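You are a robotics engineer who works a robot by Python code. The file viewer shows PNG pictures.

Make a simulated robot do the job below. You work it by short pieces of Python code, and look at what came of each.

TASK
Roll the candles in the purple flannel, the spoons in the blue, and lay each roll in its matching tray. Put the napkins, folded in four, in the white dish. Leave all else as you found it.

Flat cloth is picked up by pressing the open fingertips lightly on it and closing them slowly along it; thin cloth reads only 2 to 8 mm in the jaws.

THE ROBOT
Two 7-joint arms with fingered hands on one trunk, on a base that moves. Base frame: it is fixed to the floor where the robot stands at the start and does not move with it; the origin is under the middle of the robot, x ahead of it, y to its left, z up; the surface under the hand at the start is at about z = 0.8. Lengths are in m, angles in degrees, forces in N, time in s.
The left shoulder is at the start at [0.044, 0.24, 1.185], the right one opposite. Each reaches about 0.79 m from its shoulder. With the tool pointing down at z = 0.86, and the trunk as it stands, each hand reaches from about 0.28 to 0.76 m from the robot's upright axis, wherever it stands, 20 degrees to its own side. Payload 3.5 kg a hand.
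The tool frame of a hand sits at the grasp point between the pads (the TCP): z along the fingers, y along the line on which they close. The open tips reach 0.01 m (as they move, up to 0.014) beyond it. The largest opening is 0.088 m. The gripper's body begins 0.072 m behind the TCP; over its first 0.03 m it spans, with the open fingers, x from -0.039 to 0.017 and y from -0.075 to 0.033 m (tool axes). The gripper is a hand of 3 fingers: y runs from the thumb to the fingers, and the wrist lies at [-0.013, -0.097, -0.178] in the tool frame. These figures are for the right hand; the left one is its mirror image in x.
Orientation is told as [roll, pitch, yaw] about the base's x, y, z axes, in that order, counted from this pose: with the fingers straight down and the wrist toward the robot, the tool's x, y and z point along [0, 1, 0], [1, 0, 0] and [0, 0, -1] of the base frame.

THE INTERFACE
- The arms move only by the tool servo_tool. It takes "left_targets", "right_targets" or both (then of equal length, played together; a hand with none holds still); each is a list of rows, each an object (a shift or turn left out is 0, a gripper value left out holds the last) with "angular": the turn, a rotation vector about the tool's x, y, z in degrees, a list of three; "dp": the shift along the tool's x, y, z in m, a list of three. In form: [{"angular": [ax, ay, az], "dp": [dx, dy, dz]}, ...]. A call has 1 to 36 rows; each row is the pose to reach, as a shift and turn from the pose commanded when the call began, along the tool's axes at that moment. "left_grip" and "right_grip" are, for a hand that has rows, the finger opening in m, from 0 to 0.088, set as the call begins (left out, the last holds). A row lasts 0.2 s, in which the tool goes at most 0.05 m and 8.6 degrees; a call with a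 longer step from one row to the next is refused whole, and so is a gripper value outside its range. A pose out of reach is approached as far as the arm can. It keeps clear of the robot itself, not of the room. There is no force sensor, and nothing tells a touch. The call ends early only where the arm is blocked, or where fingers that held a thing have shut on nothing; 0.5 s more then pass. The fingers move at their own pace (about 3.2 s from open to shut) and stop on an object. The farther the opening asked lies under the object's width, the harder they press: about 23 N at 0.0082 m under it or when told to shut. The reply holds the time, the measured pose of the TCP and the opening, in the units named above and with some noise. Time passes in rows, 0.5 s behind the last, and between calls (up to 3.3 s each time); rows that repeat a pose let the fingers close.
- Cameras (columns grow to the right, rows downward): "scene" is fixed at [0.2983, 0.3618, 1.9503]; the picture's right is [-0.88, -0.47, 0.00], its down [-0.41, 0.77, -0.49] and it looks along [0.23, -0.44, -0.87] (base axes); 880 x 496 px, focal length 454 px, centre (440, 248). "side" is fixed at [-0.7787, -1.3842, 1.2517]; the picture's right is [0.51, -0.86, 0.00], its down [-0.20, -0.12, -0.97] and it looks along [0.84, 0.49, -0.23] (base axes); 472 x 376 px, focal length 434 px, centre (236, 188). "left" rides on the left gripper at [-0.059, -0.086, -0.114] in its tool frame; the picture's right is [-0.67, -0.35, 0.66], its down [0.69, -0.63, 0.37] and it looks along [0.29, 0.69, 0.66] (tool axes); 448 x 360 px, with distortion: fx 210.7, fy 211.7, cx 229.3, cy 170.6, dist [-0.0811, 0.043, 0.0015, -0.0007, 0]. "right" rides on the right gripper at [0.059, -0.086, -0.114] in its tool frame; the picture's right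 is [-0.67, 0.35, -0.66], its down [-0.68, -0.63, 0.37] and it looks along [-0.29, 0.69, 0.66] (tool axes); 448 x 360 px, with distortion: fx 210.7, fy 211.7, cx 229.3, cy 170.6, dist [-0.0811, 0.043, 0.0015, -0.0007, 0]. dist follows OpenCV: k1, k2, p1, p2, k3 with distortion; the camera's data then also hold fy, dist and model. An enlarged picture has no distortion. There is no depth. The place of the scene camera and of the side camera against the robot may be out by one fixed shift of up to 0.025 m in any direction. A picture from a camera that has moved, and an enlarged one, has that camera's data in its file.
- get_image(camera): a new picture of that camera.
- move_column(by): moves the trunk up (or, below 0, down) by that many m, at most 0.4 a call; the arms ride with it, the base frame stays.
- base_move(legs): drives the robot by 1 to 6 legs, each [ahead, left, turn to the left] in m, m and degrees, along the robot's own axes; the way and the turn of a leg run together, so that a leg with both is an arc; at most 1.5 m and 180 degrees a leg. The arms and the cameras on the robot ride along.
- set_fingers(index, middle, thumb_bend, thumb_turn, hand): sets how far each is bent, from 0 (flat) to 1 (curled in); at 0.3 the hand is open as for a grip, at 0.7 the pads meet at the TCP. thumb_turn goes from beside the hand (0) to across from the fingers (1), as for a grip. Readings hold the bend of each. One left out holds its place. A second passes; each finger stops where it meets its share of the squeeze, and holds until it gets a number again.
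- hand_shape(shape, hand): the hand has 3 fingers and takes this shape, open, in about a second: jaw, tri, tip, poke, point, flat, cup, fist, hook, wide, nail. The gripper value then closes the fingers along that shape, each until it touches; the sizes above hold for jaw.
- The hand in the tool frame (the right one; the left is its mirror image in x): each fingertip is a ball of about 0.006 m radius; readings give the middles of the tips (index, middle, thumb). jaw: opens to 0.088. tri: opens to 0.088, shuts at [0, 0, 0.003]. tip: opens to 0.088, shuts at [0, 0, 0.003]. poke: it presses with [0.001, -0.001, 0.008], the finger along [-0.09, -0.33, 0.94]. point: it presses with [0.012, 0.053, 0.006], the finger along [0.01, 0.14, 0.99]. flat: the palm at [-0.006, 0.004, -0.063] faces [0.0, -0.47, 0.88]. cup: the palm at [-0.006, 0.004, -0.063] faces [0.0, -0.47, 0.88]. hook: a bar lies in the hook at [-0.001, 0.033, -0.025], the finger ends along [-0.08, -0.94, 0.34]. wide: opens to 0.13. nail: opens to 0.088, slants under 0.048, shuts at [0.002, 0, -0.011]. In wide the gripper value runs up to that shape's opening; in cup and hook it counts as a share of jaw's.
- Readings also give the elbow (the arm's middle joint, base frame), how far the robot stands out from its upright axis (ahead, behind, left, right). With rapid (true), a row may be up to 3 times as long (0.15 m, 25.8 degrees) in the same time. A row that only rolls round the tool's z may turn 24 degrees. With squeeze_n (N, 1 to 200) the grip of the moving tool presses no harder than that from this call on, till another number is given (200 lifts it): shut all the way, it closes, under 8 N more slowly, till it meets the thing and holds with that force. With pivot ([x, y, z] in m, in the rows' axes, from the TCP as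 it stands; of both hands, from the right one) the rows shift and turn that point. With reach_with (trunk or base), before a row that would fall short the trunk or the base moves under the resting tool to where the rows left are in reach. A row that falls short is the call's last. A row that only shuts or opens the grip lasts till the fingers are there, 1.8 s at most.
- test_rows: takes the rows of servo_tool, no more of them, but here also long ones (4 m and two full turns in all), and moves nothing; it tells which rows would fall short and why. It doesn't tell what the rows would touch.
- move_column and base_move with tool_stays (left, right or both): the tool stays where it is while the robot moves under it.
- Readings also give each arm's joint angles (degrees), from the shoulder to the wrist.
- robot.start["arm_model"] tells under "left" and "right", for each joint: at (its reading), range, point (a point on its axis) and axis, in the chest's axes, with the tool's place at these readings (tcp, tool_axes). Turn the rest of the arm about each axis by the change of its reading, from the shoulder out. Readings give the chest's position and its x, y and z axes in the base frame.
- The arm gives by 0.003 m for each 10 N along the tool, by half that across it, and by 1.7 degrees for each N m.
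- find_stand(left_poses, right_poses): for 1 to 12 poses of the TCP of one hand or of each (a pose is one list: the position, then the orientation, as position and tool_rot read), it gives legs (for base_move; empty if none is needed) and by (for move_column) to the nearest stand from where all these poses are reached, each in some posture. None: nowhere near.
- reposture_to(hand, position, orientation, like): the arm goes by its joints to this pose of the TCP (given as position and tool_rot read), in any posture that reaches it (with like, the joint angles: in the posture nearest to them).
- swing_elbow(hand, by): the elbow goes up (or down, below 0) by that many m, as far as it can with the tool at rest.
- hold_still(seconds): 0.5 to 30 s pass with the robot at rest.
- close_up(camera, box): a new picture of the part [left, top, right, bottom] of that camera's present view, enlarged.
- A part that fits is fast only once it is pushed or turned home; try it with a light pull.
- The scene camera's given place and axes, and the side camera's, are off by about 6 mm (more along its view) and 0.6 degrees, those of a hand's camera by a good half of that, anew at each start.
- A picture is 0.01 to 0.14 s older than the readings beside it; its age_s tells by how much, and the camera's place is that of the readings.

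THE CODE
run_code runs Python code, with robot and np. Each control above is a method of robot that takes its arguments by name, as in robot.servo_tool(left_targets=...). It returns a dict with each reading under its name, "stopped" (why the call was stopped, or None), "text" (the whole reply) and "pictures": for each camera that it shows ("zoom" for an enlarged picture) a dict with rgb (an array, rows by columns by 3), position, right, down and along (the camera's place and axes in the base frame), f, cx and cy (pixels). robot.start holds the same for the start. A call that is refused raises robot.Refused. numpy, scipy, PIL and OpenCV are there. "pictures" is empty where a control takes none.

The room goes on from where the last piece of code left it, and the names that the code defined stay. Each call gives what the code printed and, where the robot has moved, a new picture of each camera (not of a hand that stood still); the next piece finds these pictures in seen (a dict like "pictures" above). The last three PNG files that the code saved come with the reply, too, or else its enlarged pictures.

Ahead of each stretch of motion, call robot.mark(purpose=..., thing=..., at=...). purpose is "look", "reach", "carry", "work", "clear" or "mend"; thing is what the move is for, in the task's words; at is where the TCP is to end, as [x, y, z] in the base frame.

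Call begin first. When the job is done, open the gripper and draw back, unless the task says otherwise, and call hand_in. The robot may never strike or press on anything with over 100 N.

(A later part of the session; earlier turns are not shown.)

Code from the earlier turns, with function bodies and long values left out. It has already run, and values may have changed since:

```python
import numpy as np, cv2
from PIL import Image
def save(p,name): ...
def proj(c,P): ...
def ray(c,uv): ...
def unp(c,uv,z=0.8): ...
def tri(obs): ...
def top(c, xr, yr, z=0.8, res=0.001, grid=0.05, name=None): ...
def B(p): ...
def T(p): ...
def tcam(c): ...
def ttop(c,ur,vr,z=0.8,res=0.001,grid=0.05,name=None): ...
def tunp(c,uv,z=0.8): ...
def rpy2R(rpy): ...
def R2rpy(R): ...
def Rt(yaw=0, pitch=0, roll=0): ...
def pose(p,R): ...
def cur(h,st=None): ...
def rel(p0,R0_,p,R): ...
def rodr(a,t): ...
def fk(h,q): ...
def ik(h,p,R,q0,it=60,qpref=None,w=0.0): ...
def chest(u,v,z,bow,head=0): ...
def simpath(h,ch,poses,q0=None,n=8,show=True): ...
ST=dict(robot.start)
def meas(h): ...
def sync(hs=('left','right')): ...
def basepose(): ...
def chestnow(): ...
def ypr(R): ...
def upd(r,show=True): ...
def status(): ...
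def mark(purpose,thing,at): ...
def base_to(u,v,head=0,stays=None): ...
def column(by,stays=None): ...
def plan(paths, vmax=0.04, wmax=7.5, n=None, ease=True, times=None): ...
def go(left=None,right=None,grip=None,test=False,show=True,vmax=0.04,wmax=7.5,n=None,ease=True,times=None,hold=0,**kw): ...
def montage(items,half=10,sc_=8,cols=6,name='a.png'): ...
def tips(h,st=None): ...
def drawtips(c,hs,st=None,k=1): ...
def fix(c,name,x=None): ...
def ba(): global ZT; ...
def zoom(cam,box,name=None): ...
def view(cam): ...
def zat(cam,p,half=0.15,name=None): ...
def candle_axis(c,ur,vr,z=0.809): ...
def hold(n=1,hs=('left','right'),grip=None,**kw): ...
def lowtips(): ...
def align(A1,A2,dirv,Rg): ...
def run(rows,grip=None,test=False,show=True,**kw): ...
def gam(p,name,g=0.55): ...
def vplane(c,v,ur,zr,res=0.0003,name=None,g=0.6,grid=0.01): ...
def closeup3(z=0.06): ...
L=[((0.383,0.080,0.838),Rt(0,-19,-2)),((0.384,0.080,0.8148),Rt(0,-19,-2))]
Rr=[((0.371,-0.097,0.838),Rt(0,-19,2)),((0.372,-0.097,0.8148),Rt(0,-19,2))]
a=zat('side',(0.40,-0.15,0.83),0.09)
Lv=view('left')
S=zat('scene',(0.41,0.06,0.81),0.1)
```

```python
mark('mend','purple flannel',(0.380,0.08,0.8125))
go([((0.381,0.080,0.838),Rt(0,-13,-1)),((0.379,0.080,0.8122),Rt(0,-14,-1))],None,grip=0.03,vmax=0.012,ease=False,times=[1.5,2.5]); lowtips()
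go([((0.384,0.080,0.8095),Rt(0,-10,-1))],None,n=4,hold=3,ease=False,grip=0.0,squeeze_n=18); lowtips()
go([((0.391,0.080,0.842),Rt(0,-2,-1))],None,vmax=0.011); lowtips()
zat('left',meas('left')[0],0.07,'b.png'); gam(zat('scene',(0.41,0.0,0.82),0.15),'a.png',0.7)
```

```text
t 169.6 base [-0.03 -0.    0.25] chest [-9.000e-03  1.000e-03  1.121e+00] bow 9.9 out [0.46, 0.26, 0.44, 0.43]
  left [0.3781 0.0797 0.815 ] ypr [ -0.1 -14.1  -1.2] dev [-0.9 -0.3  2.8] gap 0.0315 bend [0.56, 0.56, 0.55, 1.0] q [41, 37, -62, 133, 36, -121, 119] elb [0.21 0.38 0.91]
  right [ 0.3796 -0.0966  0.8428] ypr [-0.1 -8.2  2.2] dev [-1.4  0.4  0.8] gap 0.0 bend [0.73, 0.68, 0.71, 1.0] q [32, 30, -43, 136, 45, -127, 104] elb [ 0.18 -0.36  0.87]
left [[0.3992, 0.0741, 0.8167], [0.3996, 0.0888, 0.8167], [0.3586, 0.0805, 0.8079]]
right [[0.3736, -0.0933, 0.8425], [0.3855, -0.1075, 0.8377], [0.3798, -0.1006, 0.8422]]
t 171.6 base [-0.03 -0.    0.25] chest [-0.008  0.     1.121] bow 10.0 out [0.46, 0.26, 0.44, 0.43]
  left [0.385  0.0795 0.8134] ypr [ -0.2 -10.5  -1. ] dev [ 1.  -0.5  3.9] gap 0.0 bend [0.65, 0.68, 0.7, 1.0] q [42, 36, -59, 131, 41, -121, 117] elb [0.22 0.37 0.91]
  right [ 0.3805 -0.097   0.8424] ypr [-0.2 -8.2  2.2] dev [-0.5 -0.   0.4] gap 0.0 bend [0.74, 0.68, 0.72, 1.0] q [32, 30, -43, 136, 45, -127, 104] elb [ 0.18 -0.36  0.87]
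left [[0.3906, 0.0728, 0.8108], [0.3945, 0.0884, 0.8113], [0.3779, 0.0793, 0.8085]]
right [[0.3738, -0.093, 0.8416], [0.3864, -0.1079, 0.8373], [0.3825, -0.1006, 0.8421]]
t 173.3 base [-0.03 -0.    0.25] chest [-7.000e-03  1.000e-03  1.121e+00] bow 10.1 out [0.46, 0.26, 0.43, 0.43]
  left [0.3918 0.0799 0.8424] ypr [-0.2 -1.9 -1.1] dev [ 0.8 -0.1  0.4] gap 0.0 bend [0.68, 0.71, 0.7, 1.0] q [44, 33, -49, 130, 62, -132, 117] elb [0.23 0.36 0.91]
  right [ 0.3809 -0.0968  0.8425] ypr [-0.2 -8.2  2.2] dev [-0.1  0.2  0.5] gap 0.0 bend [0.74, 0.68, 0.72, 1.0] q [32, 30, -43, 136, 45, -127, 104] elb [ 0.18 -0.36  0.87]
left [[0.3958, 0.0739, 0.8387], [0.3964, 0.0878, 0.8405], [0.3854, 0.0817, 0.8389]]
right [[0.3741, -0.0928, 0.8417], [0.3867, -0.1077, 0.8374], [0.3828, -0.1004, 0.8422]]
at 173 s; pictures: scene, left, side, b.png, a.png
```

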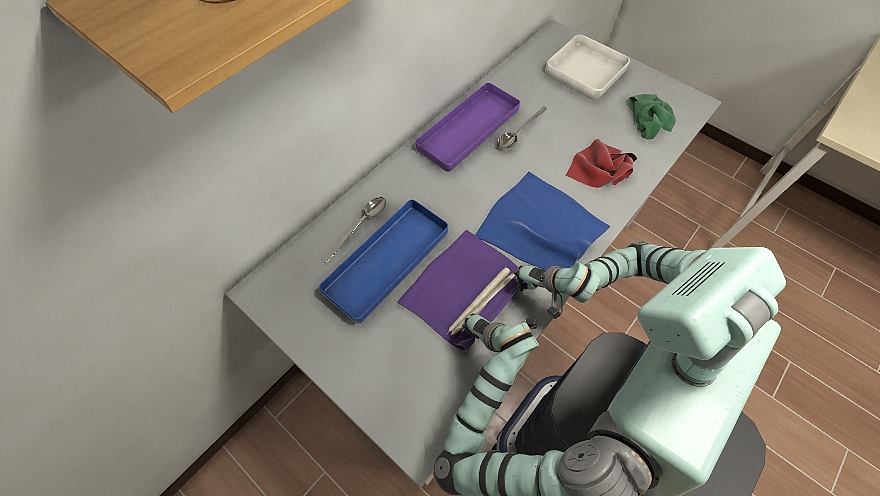

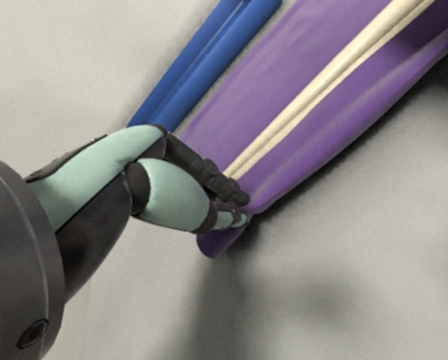

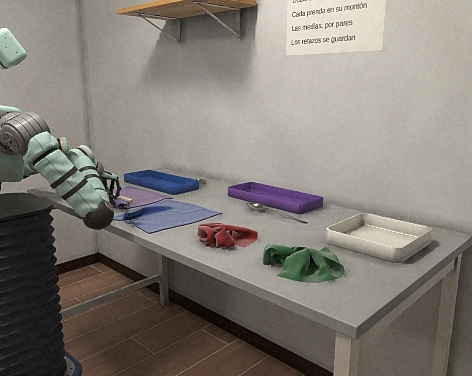

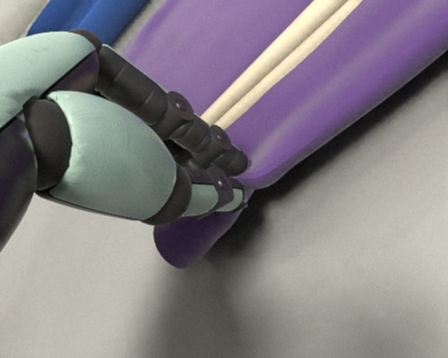

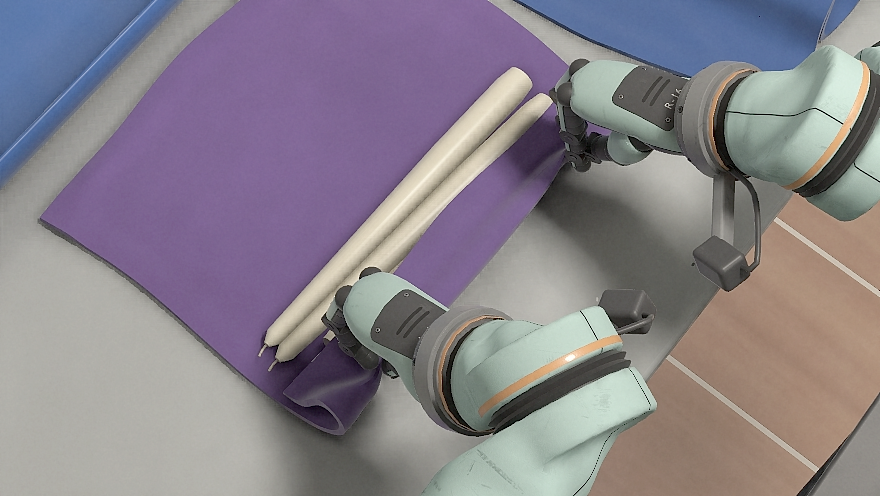

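```python
mark('work','purple flannel',(0.515,-0.097,0.852))
go([((0.415,0.081,0.868),Rt(0,22,-2))],[((0.408,-0.097,0.868),Rt(0,17,2))],vmax=0.011,wmax=5,show=False)
base_to(0.018,0.0,0)
u0=basepose()[1]
L=[((0.492,0.082,0.868),Rt(0,45,-4)),((0.518,0.082,0.853),Rt(0,58,-5))]
Rr=[((0.488,-0.096,0.868),Rt(0,42,4)),((0.515,-0.096,0.853),Rt(0,56,5))]
r=go(L,Rr,vmax=0.011,wmax=5,test=True)
if 'every row' in r['text']:
    go(L,Rr,vmax=0.011,wmax=5)
a=zat('side',(0.48,-0.15,0.83),0.09); vplane(a,-0.16,(0.38,0.60),(0.78,0.89),res=0.00025,name='a.png',g=0.5); gam(zat('scene',(0.49,0.0,0.82),0.16),'b.png',0.7)
```

```text
t 176.7 base [ 0.017  0.003 -0.35 ] chest [4.40e-02 1.00e-03 1.12e+00] bow 10.2 out [0.51, 0.26, 0.41, 0.42]
  left [0.465  0.0788 0.8679] ypr [-0.5 22.1 -2.1] dev [0. 0. 0.] gap 0.0 bend [0.68, 0.71, 0.7, 1.0] q [57, 34, -41, 113, 101, -139, 120] elb [0.33 0.34 0.96]
  right [ 0.4566 -0.0992  0.8683] ypr [-0.2 17.1  1.9] dev [0. 0. 0.] gap 0.0 bend [0.74, 0.69, 0.72, 1.0] q [49, 31, -34, 120, 98, -148, 122] elb [ 0.3  -0.34  0.93]
TEST 9 rows: ['every row is in reach']
t 179.7 base [ 0.017  0.003 -0.35 ] chest [4.40e-02 1.00e-03 1.12e+00] bow 10.2 out [0.65, 0.26, 0.36, 0.37]
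  left [0.5177 0.0816 0.8534] ypr [-0.  58.1 -5.2] dev [-0.3 -0.4  0.4] gap 0.0 bend [0.69, 0.71, 0.7, 1.0] q [72, 25, -44, 61, 130, -142, 104] elb [0.38 0.28 1.01]
  right [ 0.5141 -0.0959  0.8538] ypr [-0.1 56.1  5. ] dev [-0.9  0.1  0.8] gap 0.0 bend [0.72, 0.7, 0.7, 1.0] q [70, 27, -43, 66, 129, -142, 104] elb [ 0.37 -0.29  1.01]
at 180 s; pictures: scene, right, left, side, a.png, b.png
```

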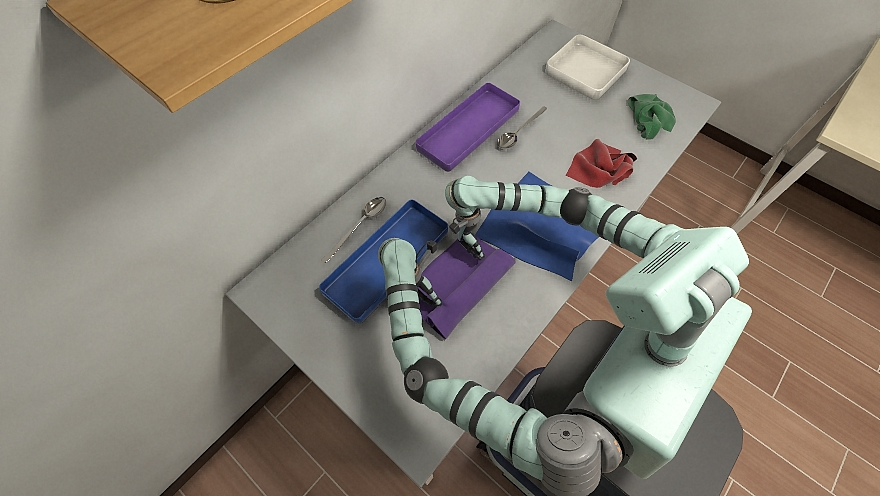

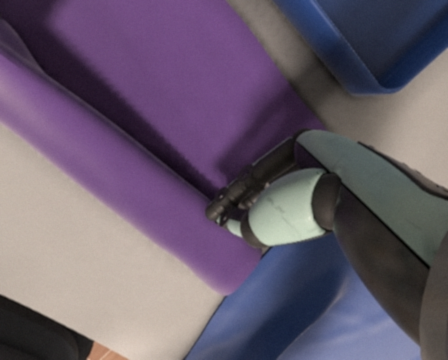

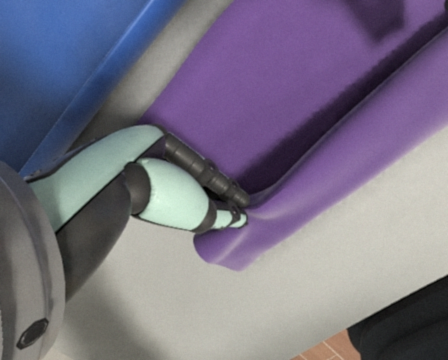

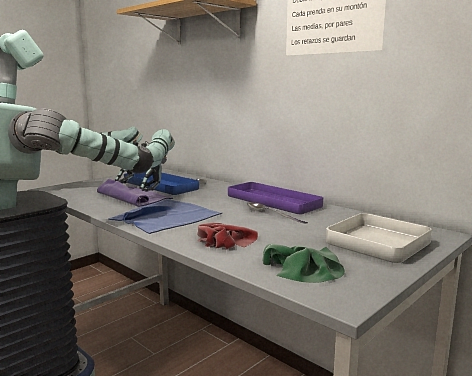

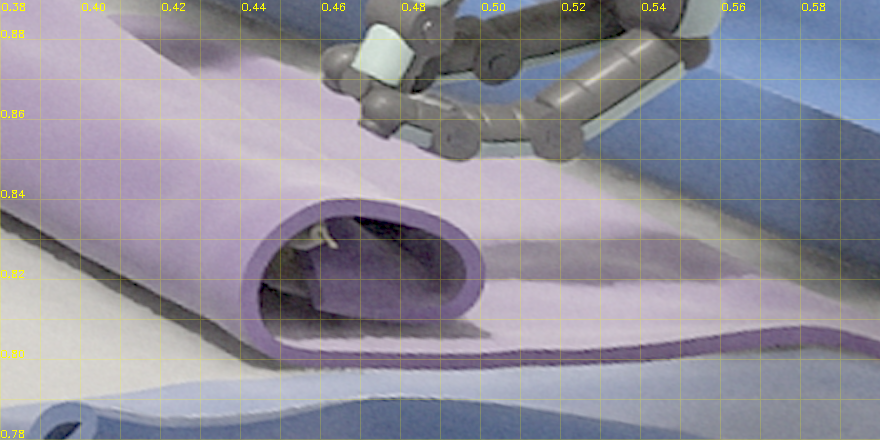

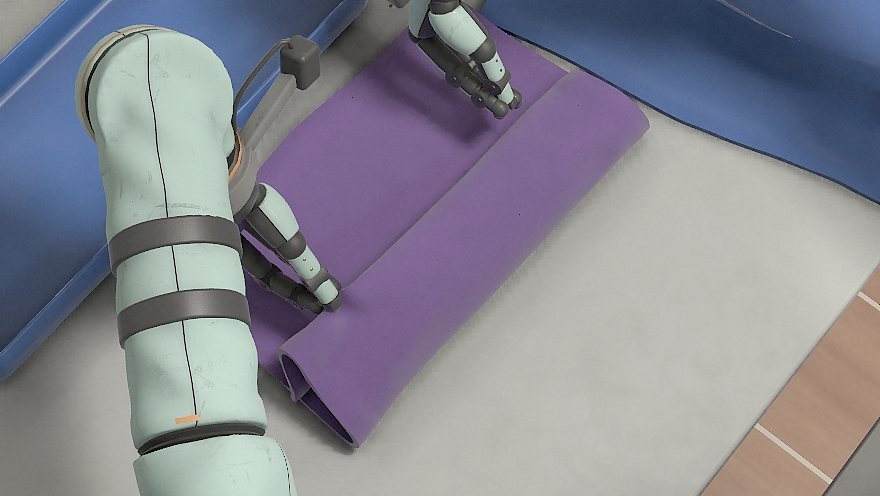

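```python
mark('work','purple flannel',(0.512,0.082,0.829))
go([((0.515,0.082,0.840),Rt(0,52,-5)),((0.511,0.082,0.831),Rt(0,47,-5))],[((0.523,-0.096,0.842),Rt(0,50,5)),((0.522,-0.096,0.831),Rt(0,46,5))],vmax=0.008,grip={'right':0.004},ease=False,show=False)
go([((0.520,0.082,0.835),Rt(0,46,-5)),((0.528,0.082,0.833),Rt(0,45,-5))],None,grip=0.012,times=[1,1],ease=False); lowtips()
a=zat('side',(0.48,-0.15,0.83),0.09); vplane(a,-0.165,(0.38,0.60),(0.78,0.89),res=0.00025,name='a.png',g=0.5); gam(zat('scene',(0.49,0.0,0.82),0.16),'b.png',0.7)
```

```text
t 182.2 base [ 0.017  0.003 -0.35 ] chest [4.40e-02 1.00e-03 1.12e+00] bow 10.2 out [0.62, 0.26, 0.37, 0.38]
  left [0.5273 0.0817 0.8333] ypr [ 0.2 45.2 -4.7] dev [-0.7 -0.3  0.3] gap 0.0132 bend [0.64, 0.65, 0.64, 1.0] q [66, 26, -39, 73, 111, -133, 99] elb [0.36 0.29 0.98]
  right [ 0.522  -0.0958  0.8313] ypr [-0.  46.1  5. ] dev [-0.   0.2  0.3] gap 0.0027 bend [0.68, 0.68, 0.69, 1.0] q [64, 27, -38, 74, 113, -135, 99] elb [ 0.36 -0.3   0.98]
left [[0.5347, 0.0773, 0.8229], [0.5331, 0.091, 0.8223], [0.5165, 0.0801, 0.841]]
right [[0.525, -0.0908, 0.823], [0.5244, -0.1045, 0.8228], [0.5135, -0.097, 0.8352]]
at 182 s; pictures: scene, right, left, side, a.png, b.png
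```

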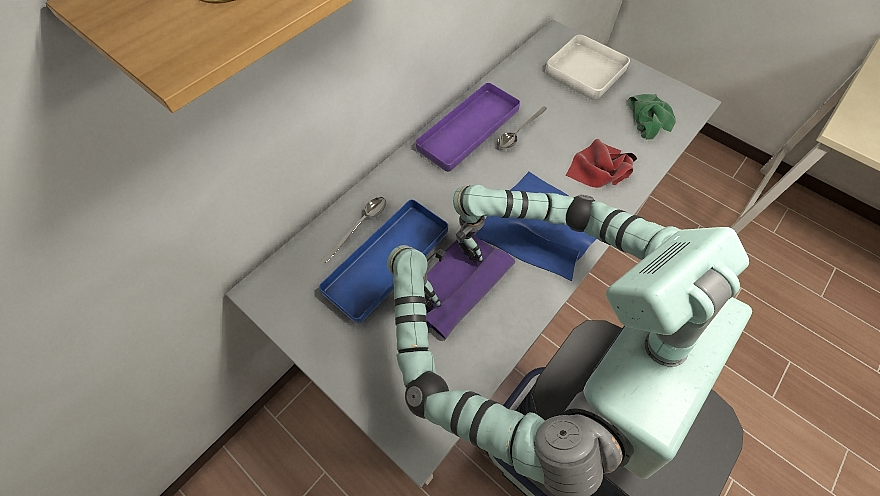

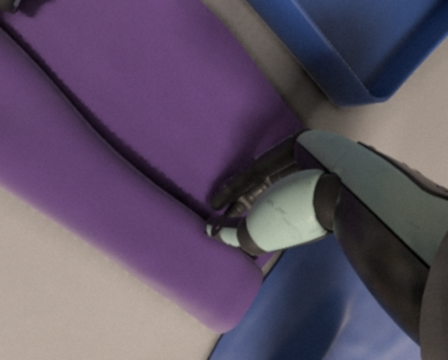

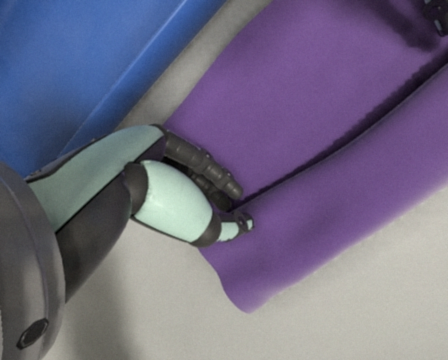

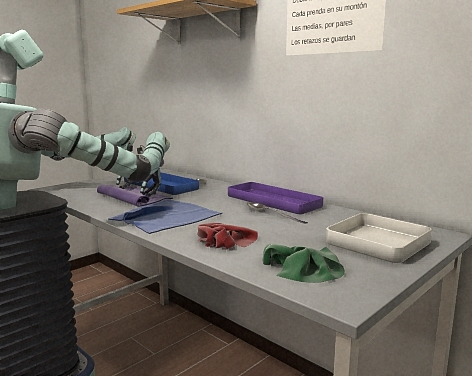

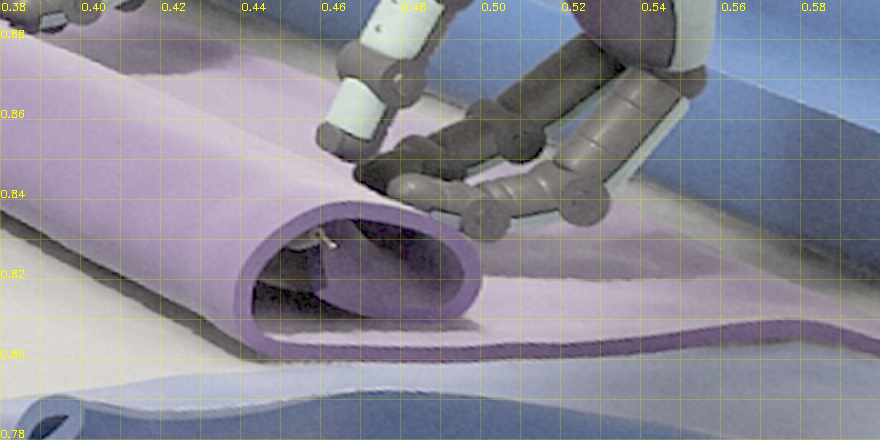

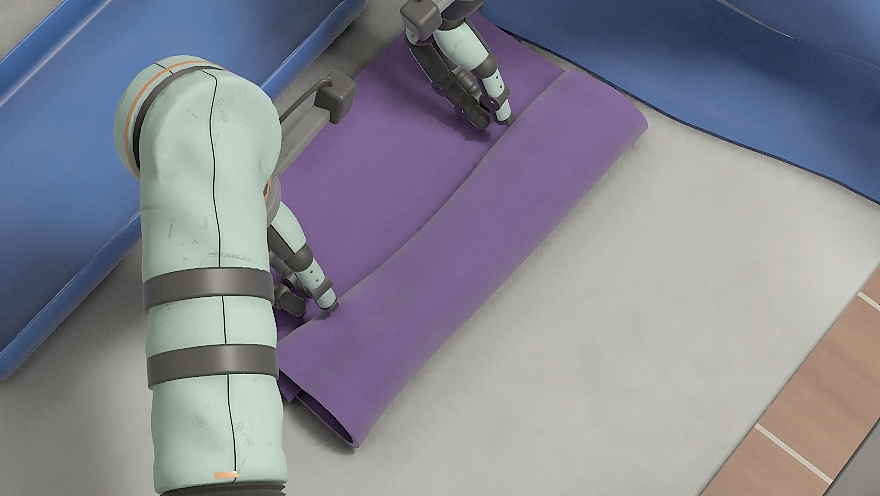

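```python
mark('reach','purple flannel',(0.42,-0.10,0.90))
L=[((0.535,0.08,0.865),Rt(0,40,-4)),((0.53,0.078,0.90),Rt(-2,5,-2)),((0.52,0.076,0.905),Rt(-4,-28,0))]
Rr=[((0.53,-0.097,0.865),Rt(0,40,4)),((0.53,-0.10,0.90),Rt(2,5,2)),((0.52,-0.10,0.905),Rt(4,-28,0))]
r=go(L,Rr,test=True)
if 'every row' in r['text']:
    go(L,Rr,show=False)
    base_to(-0.085,-0.01,0)
    for h in('left','right'):
        r=robot.hand_shape(shape='flat',hand=h); upd(r,False)
    status(); print(ST['left_fingertips'],ST['right_fingertips']); lowtips()
    a=zat('side',(0.43,-0.10,0.87),0.14,'a.png'); gam(zat('scene',(0.44,0.0,0.85),0.2),'b.png',0.7)
```

```text
TEST 11 rows: ['every row is in reach']
t 186.9 base [-0.089 -0.014  0.45 ] chest [-0.061 -0.012  1.12 ] bow 10.1 out [0.53, 0.26, 0.44, 0.46]
  left [0.4158 0.0674 0.9048] ypr [ -3.5 -28.   -0.1] dev [0. 0. 0.] gap 0.0124 bend [0.65, 0.64, 0.64, 1.0] q [49, 38, -52, 129, 30, -109, 103] elb [0.19 0.36 0.94]
  right [ 0.4173 -0.1086  0.9047] ypr [  4.4 -28.   -0.1] dev [0. 0. 0.] gap 0.0027 bend [0.68, 0.68, 0.69, 1.0] q [44, 40, -47, 131, 28, -105, 97] elb [ 0.17 -0.4   0.93]
t 188.7 base [-0.088 -0.014  0.45 ] chest [-0.061 -0.012  1.12 ] bow 10.1 out [0.58, 0.26, 0.44, 0.46]
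  left [0.4158 0.0679 0.9054] ypr [ -3.5 -28.   -0. ] dev [-0.   0.5  0.6] gap 0.0806 bend [0.0, 0.01, 0.32, 0.0] q [49, 38, -52, 129, 30, -109, 103] elb [0.19 0.36 0.94]
  right [ 0.4173 -0.1088  0.9051] ypr [  4.3 -28.    0. ] dev [-0.1 -0.2  0.4] gap 0.0806 bend [0.05, 0.05, 0.33, 0.14] q [44, 40, -46, 131, 28, -105, 97] elb [ 0.17 -0.4   0.93]
[[-0.0101, 0.0797, -0.0203], [0.0089, 0.0884, -0.0161], [-0.0339, 0.048, -0.0397]] [[0.0091, 0.0767, -0.0168], [-0.0087, 0.0837, -0.0099], [0.039, 0.044, -0.0374]]
left [[0.4759, 0.054, 0.9607], [0.4867, 0.0724, 0.9611], [0.4374, 0.0326, 0.963]]
right [[0.4762, -0.0952, 0.9559], [0.487, -0.1123, 0.9531], [0.4355, -0.0683, 0.9588]]
at 189 s; pictures: scene, right, left, side, a.png, b.png
```

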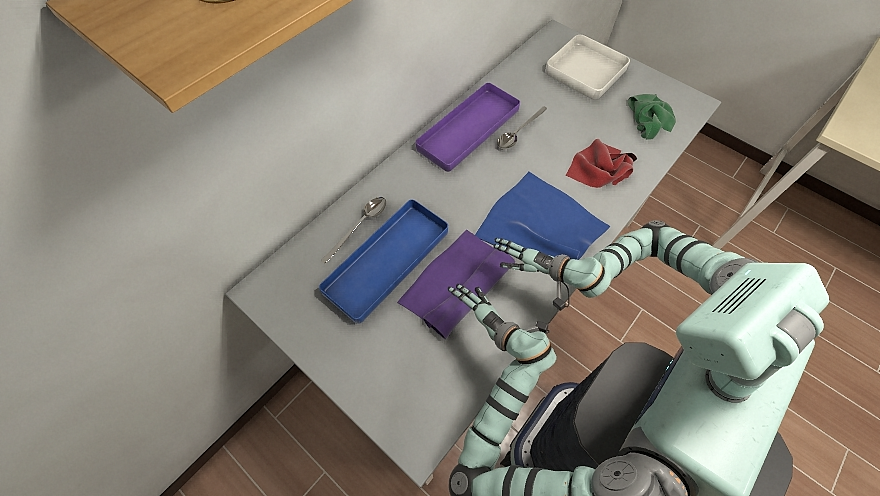

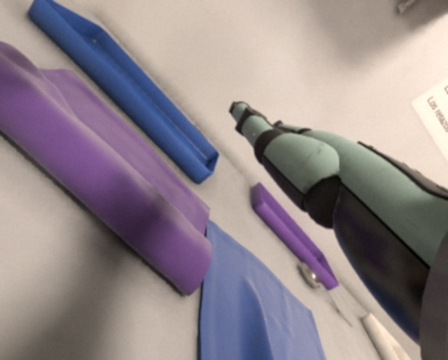

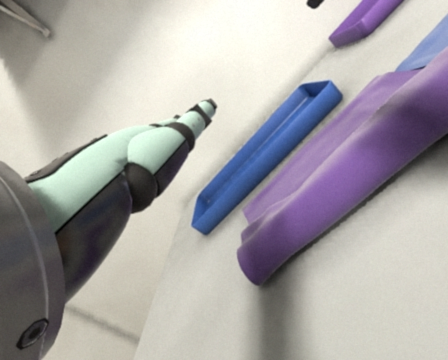

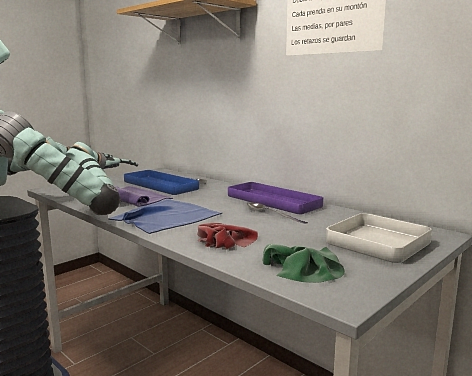

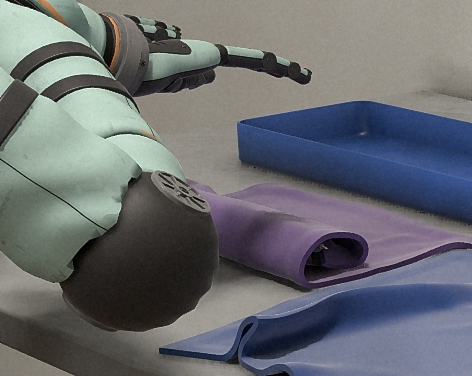

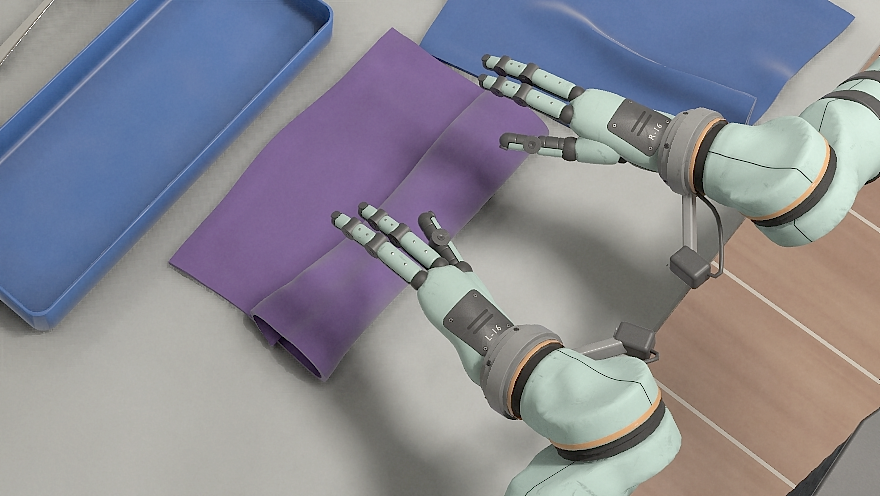

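```python
sync()
FL=Rt(-3.5,-27,0); FR=Rt(4,-27,0)
mark('reach','purple flannel',(0.42,-0.10,0.795))
L=[((0.423,0.072,0.82),FL),((0.423,0.072,0.794),FL)]; Rr=[((0.418,-0.098,0.82),FR),((0.418,-0.098,0.794),FR)]
r=go(L,Rr,vmax=0.025,test=True); simpath('right',chestnow(),Rr+[((0.56,-0.098,0.78),FR)],ST['right_joint angles'])
if 'every row' in r['text']:
    go(L,Rr,times=[4,3]); lowtips()
    a=zat('side',(0.46,-0.15,0.83),0.09); vplane(a,-0.165,(0.38,0.60),(0.78,0.89),res=0.00025,name='a.png',g=0.5); gam(zat('scene',(0.47,0.0,0.82),0.17),'b.png',0.7)
```

```text
TEST 6 rows: ['every row is in reach']
right [ 0.418 -0.098  0.82 ] q [ 41.  38. -56. 120.  13. -93. 101.] err 0.000 0.0 worst 0.000 elbow [ 0.16 -0.39  0.91] wrist [ 0.25 -0.12  0.93]
right [ 0.418 -0.098  0.794] q [ 40.  38. -59. 117.   9. -89. 102.] err 0.000 0.0 worst 0.000 elbow [ 0.15 -0.39  0.9 ] wrist [ 0.25 -0.12  0.91]
right [ 0.56  -0.098  0.78 ] q [ 56.  33. -61.  84.  10. -64.  97.] err 0.000 0.0 worst 0.000 elbow [ 0.22 -0.35  0.95] wrist [ 0.39 -0.12  0.89]
t 190.8 base [-0.088 -0.014  0.45 ] chest [-0.061 -0.012  1.12 ] bow 10.1 out [0.59, 0.26, 0.44, 0.45]
  left [0.4227 0.0715 0.7936] ypr [ -3.5 -27.2   0.1] dev [-0.3 -0.5 -0.4] gap 0.0806 bend [0.0, 0.01, 0.32, 0.0] q [44, 39, -64, 116, 11, -91, 108] elb [0.17 0.37 0.92]
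  right [ 0.4183 -0.0977  0.7935] ypr [  4.4 -27.2   0. ] dev [ 0.3  0.3 -0.5] gap 0.0806 bend [0.0, 0.0, 0.7, 0.0] q [40, 38, -59, 117, 8, -88, 102] elb [ 0.15 -0.39  0.9 ]
left [[0.484, 0.0578, 0.8486], [0.4944, 0.0759, 0.8483], [0.4451, 0.0361, 0.8508]]
right [[0.4796, -0.0831, 0.8489], [0.4907, -0.101, 0.8495], [0.4403, -0.0616, 0.8512]]
at 191 s; pictures: scene, right, left, side, a.png, b.png
```

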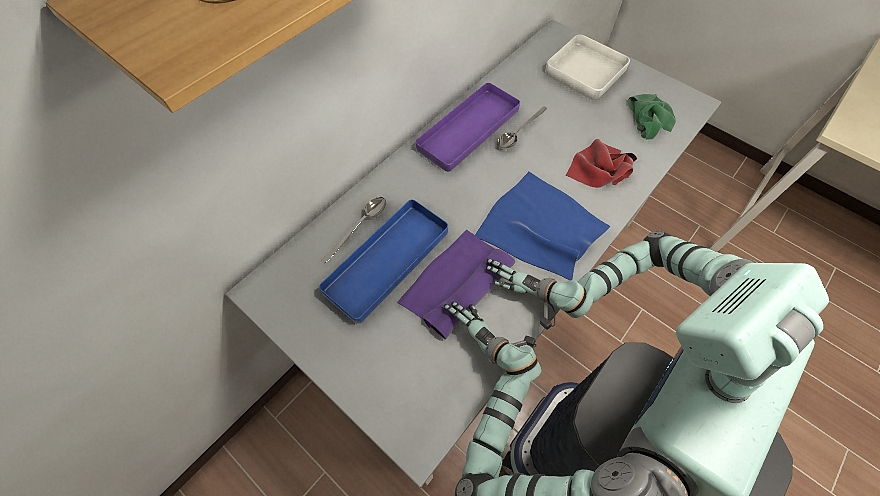

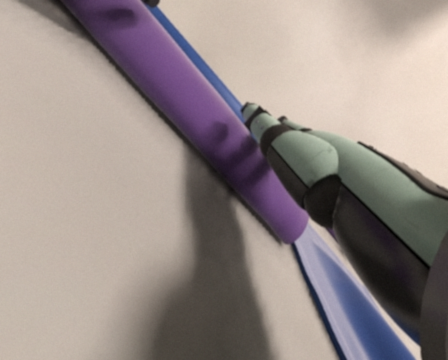

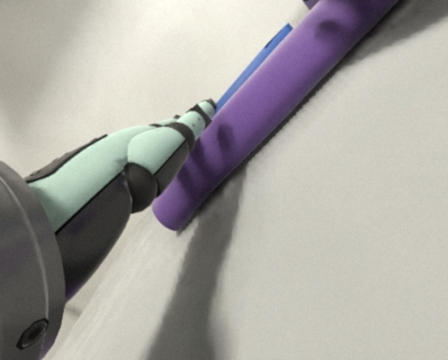

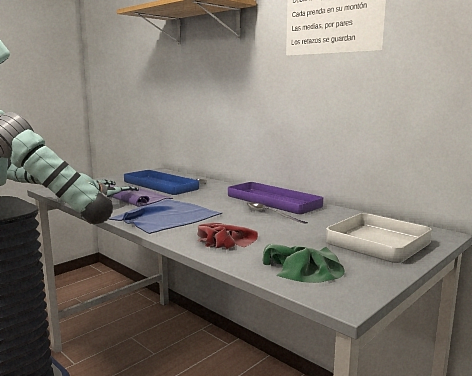

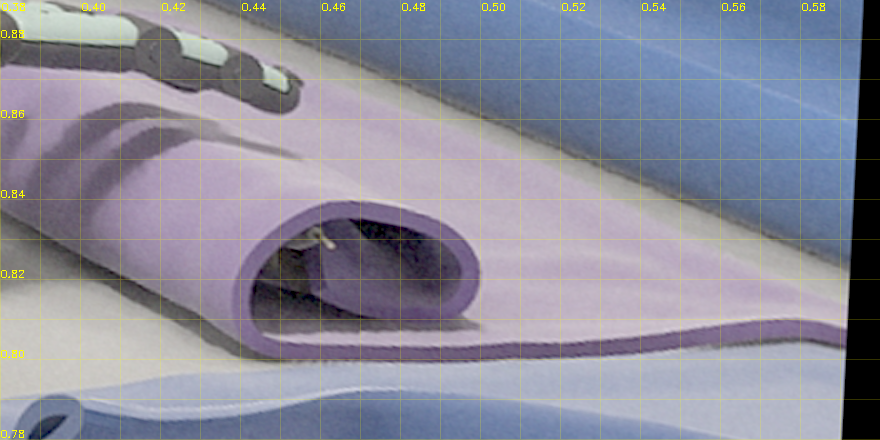

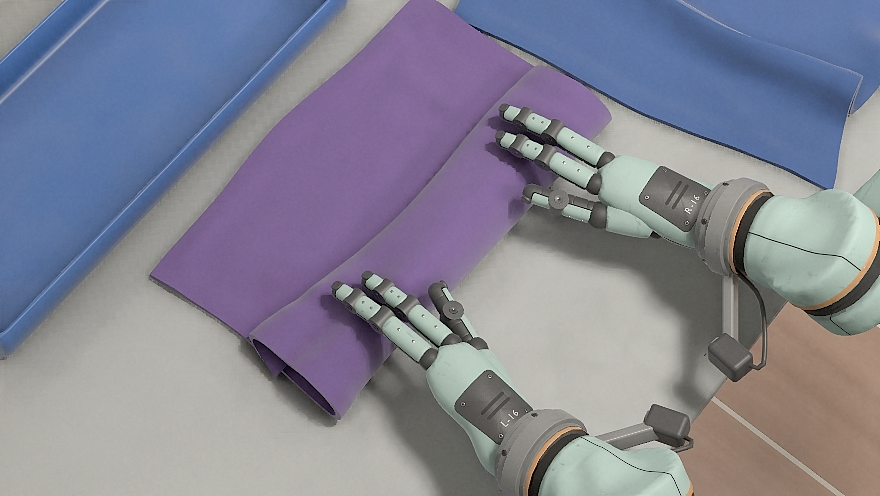

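```python
def uplane(c,u,vr,zr,res=0.0004,name=None,g=0.7,grid=0.01):
    c=tcam(c); vs=np.arange(vr[1],vr[0],-res); zs=np.arange(zr[1],zr[0],-res); Zz,V=np.meshgrid(zs,vs,indexing='ij')
    uv=proj(c,np.stack([np.full_like(V,u),V,Zz],-1)).astype(np.float32)
    im=cv2.remap(c['rgb'],uv[...,0]-0.5,uv[...,1]-0.5,cv2.INTER_CUBIC); im=np.ascontiguousarray((255*(im/255.)**g).astype(np.uint8)); ov=im.copy()
    for v in np.arange(np.ceil(vr[0]/0.02)*0.02,vr[1],0.02):
        x=int((vr[1]-v)/res); cv2.line(ov,(x,0),(x,im.shape[0]),(255,255,0),1)
    for z in np.arange(np.ceil(zr[0]/grid)*grid,zr[1],grid):
        y=int((zr[1]-z)/res); cv2.line(ov,(0,y),(im.shape[1],y),(255,255,0),1)
    im=cv2.addWeighted(ov,0.25,im,0.75,0)
    for v in np.arange(np.ceil(vr[0]/0.04)*0.04,vr[1],0.04): cv2.putText(im,'%.2f'%v,(int((vr[1]-v)/res)+1,10),0,0.35,(255,255,0),1)
    for z in np.arange(np.ceil(zr[0]/0.02)*0.02,zr[1],0.02): cv2.putText(im,'%.2f'%z,(0,int((zr[1]-z)/res)-2),0,0.35,(255,255,0),1)
    if name: Image.fromarray(im).save(name)
    return im
Lv=view('left'); Rv=view('right')
Image.fromarray(np.vstack([uplane(c,0.475,(-0.2,0.17),(0.79,0.88),res=0.0003) for c in (Lv,Rv)])).save('a.png')
```

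```text
at 191 s; pictures: a.png
```

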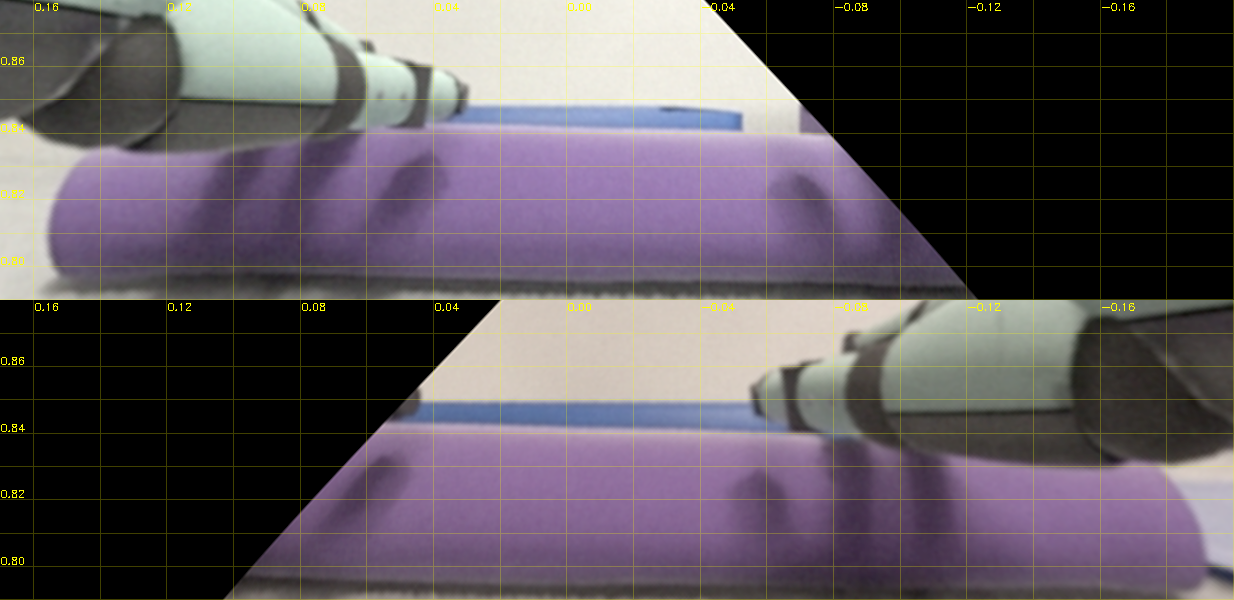

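```python
mark('work','purple flannel',(0.478,-0.098,0.78))
L=[((0.421,0.072,0.789),FL),((0.451,0.072,0.7865),FL),((0.481,0.072,0.784),FL)]
Rr=[((0.416,-0.098,0.7845),FR),((0.447,-0.098,0.782),FR),((0.478,-0.098,0.780),FR)]
go(L,Rr,times=[1.5,3,3],ease=False); lowtips()
a=zat('side',(0.50,-0.15,0.83),0.09); vplane(a,-0.165,(0.42,0.64),(0.78,0.89),res=0.00025,name='a.png',g=0.45); gam(zat('scene',(0.50,0.0,0.82),0.17),'b.png',0.7)
```

```text
t 193.0 base [-0.088 -0.014  0.45 ] chest [-0.061 -0.012  1.12 ] bow 10.1 out [0.65, 0.26, 0.43, 0.43]
  left [0.4805 0.0718 0.7841] ypr [ -3.5 -27.3   0.1] dev [-0.5 -0.2  0.1] gap 0.0806 bend [0.0, 0.01, 0.32, 0.0] q [50, 37, -63, 103, 10, -80, 105] elb [0.19 0.35 0.93]
  right [ 0.4775 -0.0977  0.7805] ypr [  3.8 -27.2   0.1] dev [-0.5  0.3  0.5] gap 0.0 bend [0.0, 0.0, 0.32, 0.01] q [46, 36, -59, 104, 8, -78, 101] elb [ 0.18 -0.38  0.92]
left [[0.5421, 0.0577, 0.8394], [0.5521, 0.0762, 0.839], [0.5017, 0.0353, 0.84]]
right [[0.5392, -0.0847, 0.8364], [0.5499, -0.1016, 0.8365], [0.4995, -0.0625, 0.8359]]
at 193 s; pictures: scene, right, left, side, a.png, b.png
```

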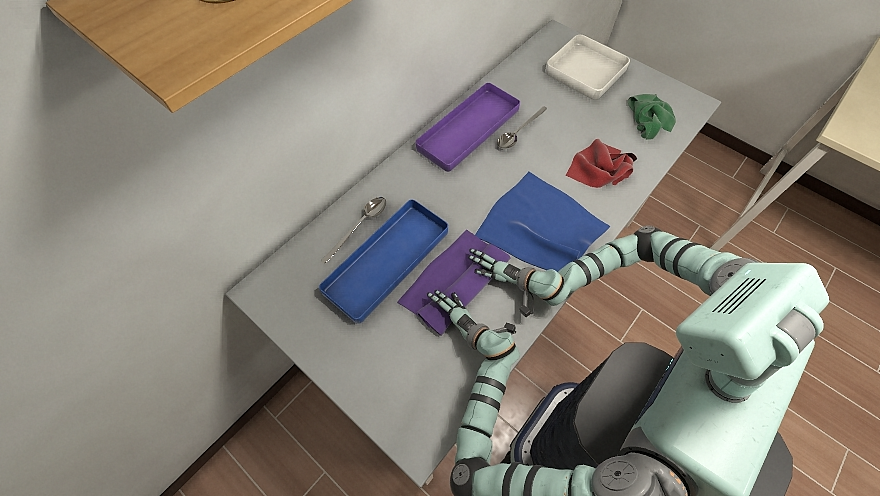

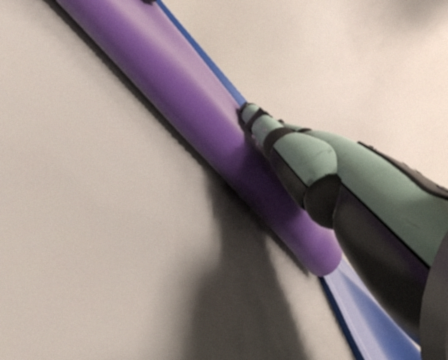

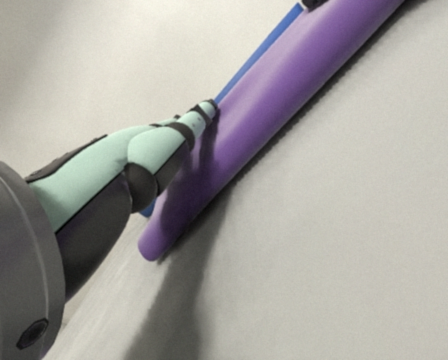

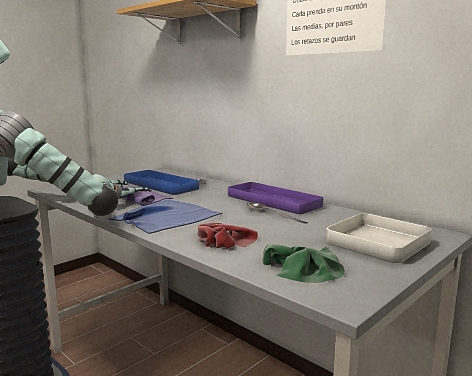

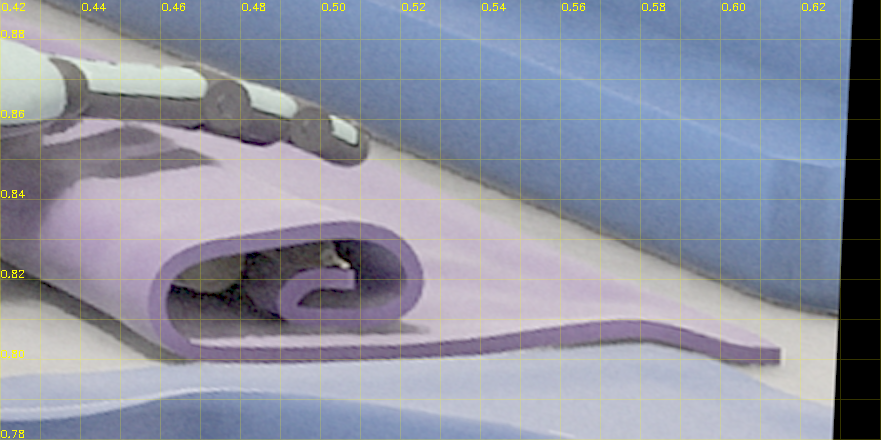

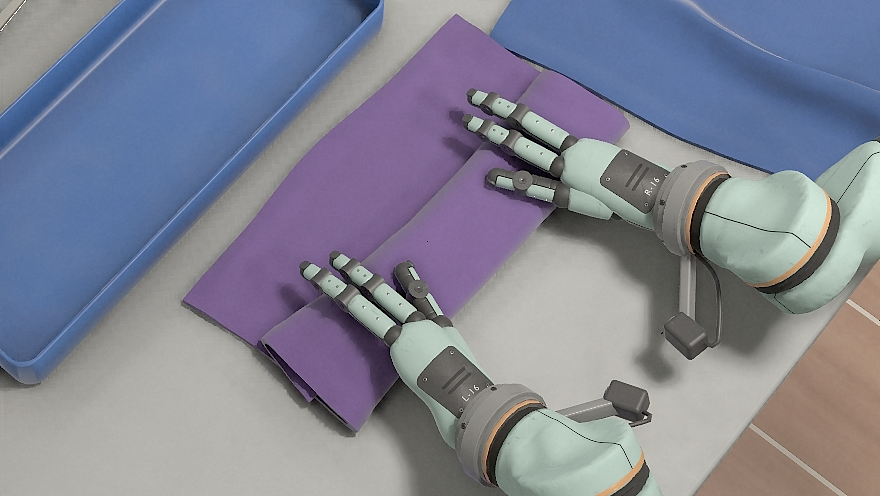

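```python
L=[((0.486,0.072,0.7795),FL),((0.52,0.072,0.7785),FL),((0.558,0.072,0.780),FL)]
Rr=[((0.483,-0.098,0.777),FR),((0.52,-0.098,0.777),FR),((0.558,-0.098,0.779),FR)]
mark('work','purple flannel',Rr[-1][0])
go(L,Rr,times=[1,3,3.5],ease=False); lowtips()
a=zat('side',(0.53,-0.15,0.83),0.09); vplane(a,-0.165,(0.44,0.66),(0.78,0.89),res=0.00025,name='a.png',g=0.45); gam(zat('scene',(0.53,0.0,0.82),0.17),'b.png',0.7)
```

```text
t 195.1 base [-0.088 -0.014  0.45 ] chest [-0.06  -0.012  1.12 ] bow 10.1 out [0.72, 0.26, 0.4, 0.41]
  left [0.5577 0.0712 0.7804] ypr [ -3.5 -27.3  -0. ] dev [-0.3 -0.8  0.4] gap 0.0806 bend [0.0, 0.01, 0.7, 0.0] q [59, 33, -66, 85, 11, -66, 102] elb [0.23 0.32 0.96]
  right [ 0.5581 -0.0979  0.7794] ypr [  3.8 -27.2   0.1] dev [0.1 0.1 0.4] gap 0.0 bend [0.0, 0.0, 0.7, 0.0] q [55, 33, -60, 85, 10, -64, 97] elb [ 0.22 -0.35  0.94]
left [[0.6193, 0.0572, 0.8358], [0.6293, 0.0757, 0.8353], [0.5794, 0.0352, 0.8365]]
right [[0.6198, -0.085, 0.8341], [0.6305, -0.1019, 0.8354], [0.5802, -0.062, 0.8372]]
at 195 s; pictures: scene, right, left, side, a.png, b.png
```

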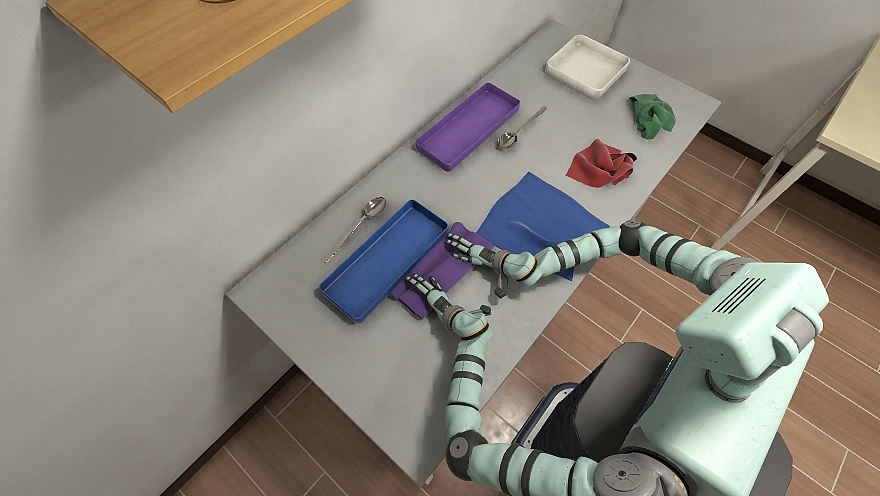

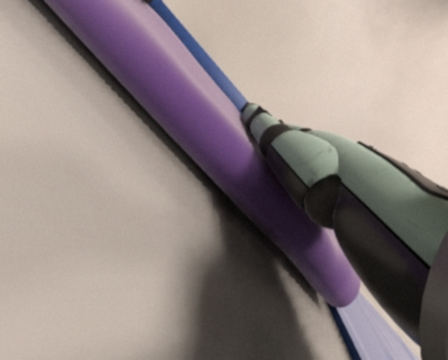

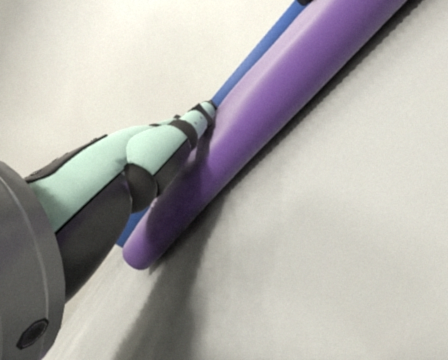

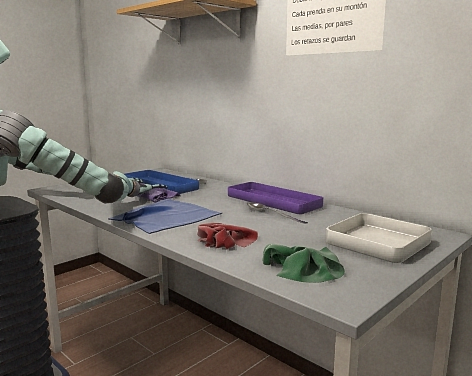

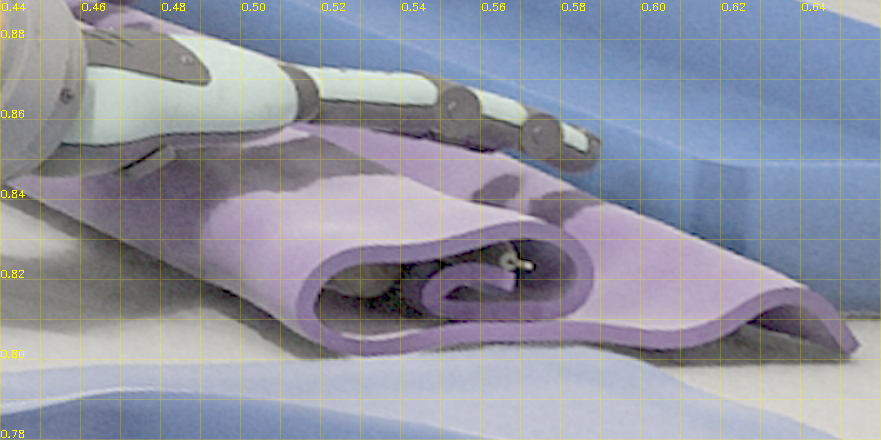

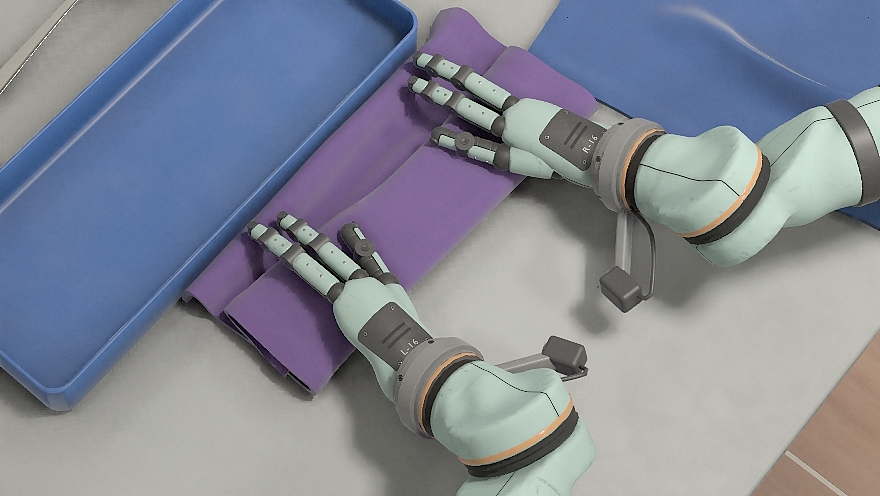

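```python
mark('work','purple flannel',(0.362,-0.085,0.795))
HL=Rt(-3.5,-4,0); HR=Rt(4,-4,0)
L=[((0.546,0.072,0.7895),Rt(-3.5,-15,0)),((0.533,0.072,0.796),HL),((0.45,0.082,0.796),HL),((0.365,0.088,0.796),HL)]
Rr=[((0.546,-0.098,0.7885),Rt(4,-15,0)),((0.533,-0.098,0.796),HR),((0.45,-0.088,0.796),HR),((0.365,-0.082,0.796),HR)]
r=go(L,Rr,vmax=0.016,wmax=5,test=True)
if 'every row' in r['text']:
    go(L,Rr,vmax=0.016,wmax=5); lowtips()
    a=zat('side',(0.42,-0.15,0.83),0.09); vplane(a,-0.155,(0.32,0.56),(0.78,0.89),res=0.00025,name='a.png',g=0.45); gam(zat('scene',(0.43,0.0,0.82),0.17),'b.png',0.7)
```

```text
TEST 17 rows: ['every row is in reach']
t 199.0 base [-0.088 -0.014  0.45 ] chest [-0.061 -0.012  1.12 ] bow 10.1 out [0.55, 0.26, 0.46, 0.44]
  left [0.3649 0.0877 0.796 ] ypr [-3.5 -4.  -0.1] dev [-0.1 -0.3  0. ] gap 0.0 bend [0.0, 0.01, 0.7, 0.0] q [53, 46, -65, 124, 49, -104, 113] elb [0.2  0.39 0.97]
  right [ 0.3651 -0.0817  0.7964] ypr [ 3.8 -4.2 -0. ] dev [0.1 0.3 0.4] gap 0.0806 bend [0.0, 0.0, 0.24, 0.0] q [50, 38, -61, 122, 49, -110, 111] elb [ 0.2  -0.38  0.94]
left [[0.4439, 0.0732, 0.8228], [0.4524, 0.0912, 0.8182], [0.4068, 0.0505, 0.8381]]
right [[0.4436, -0.0663, 0.8236], [0.4536, -0.0846, 0.8198], [0.4065, -0.0447, 0.8398]]
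at 199 s; pictures: scene, right, left, side, a.png, b.png
```

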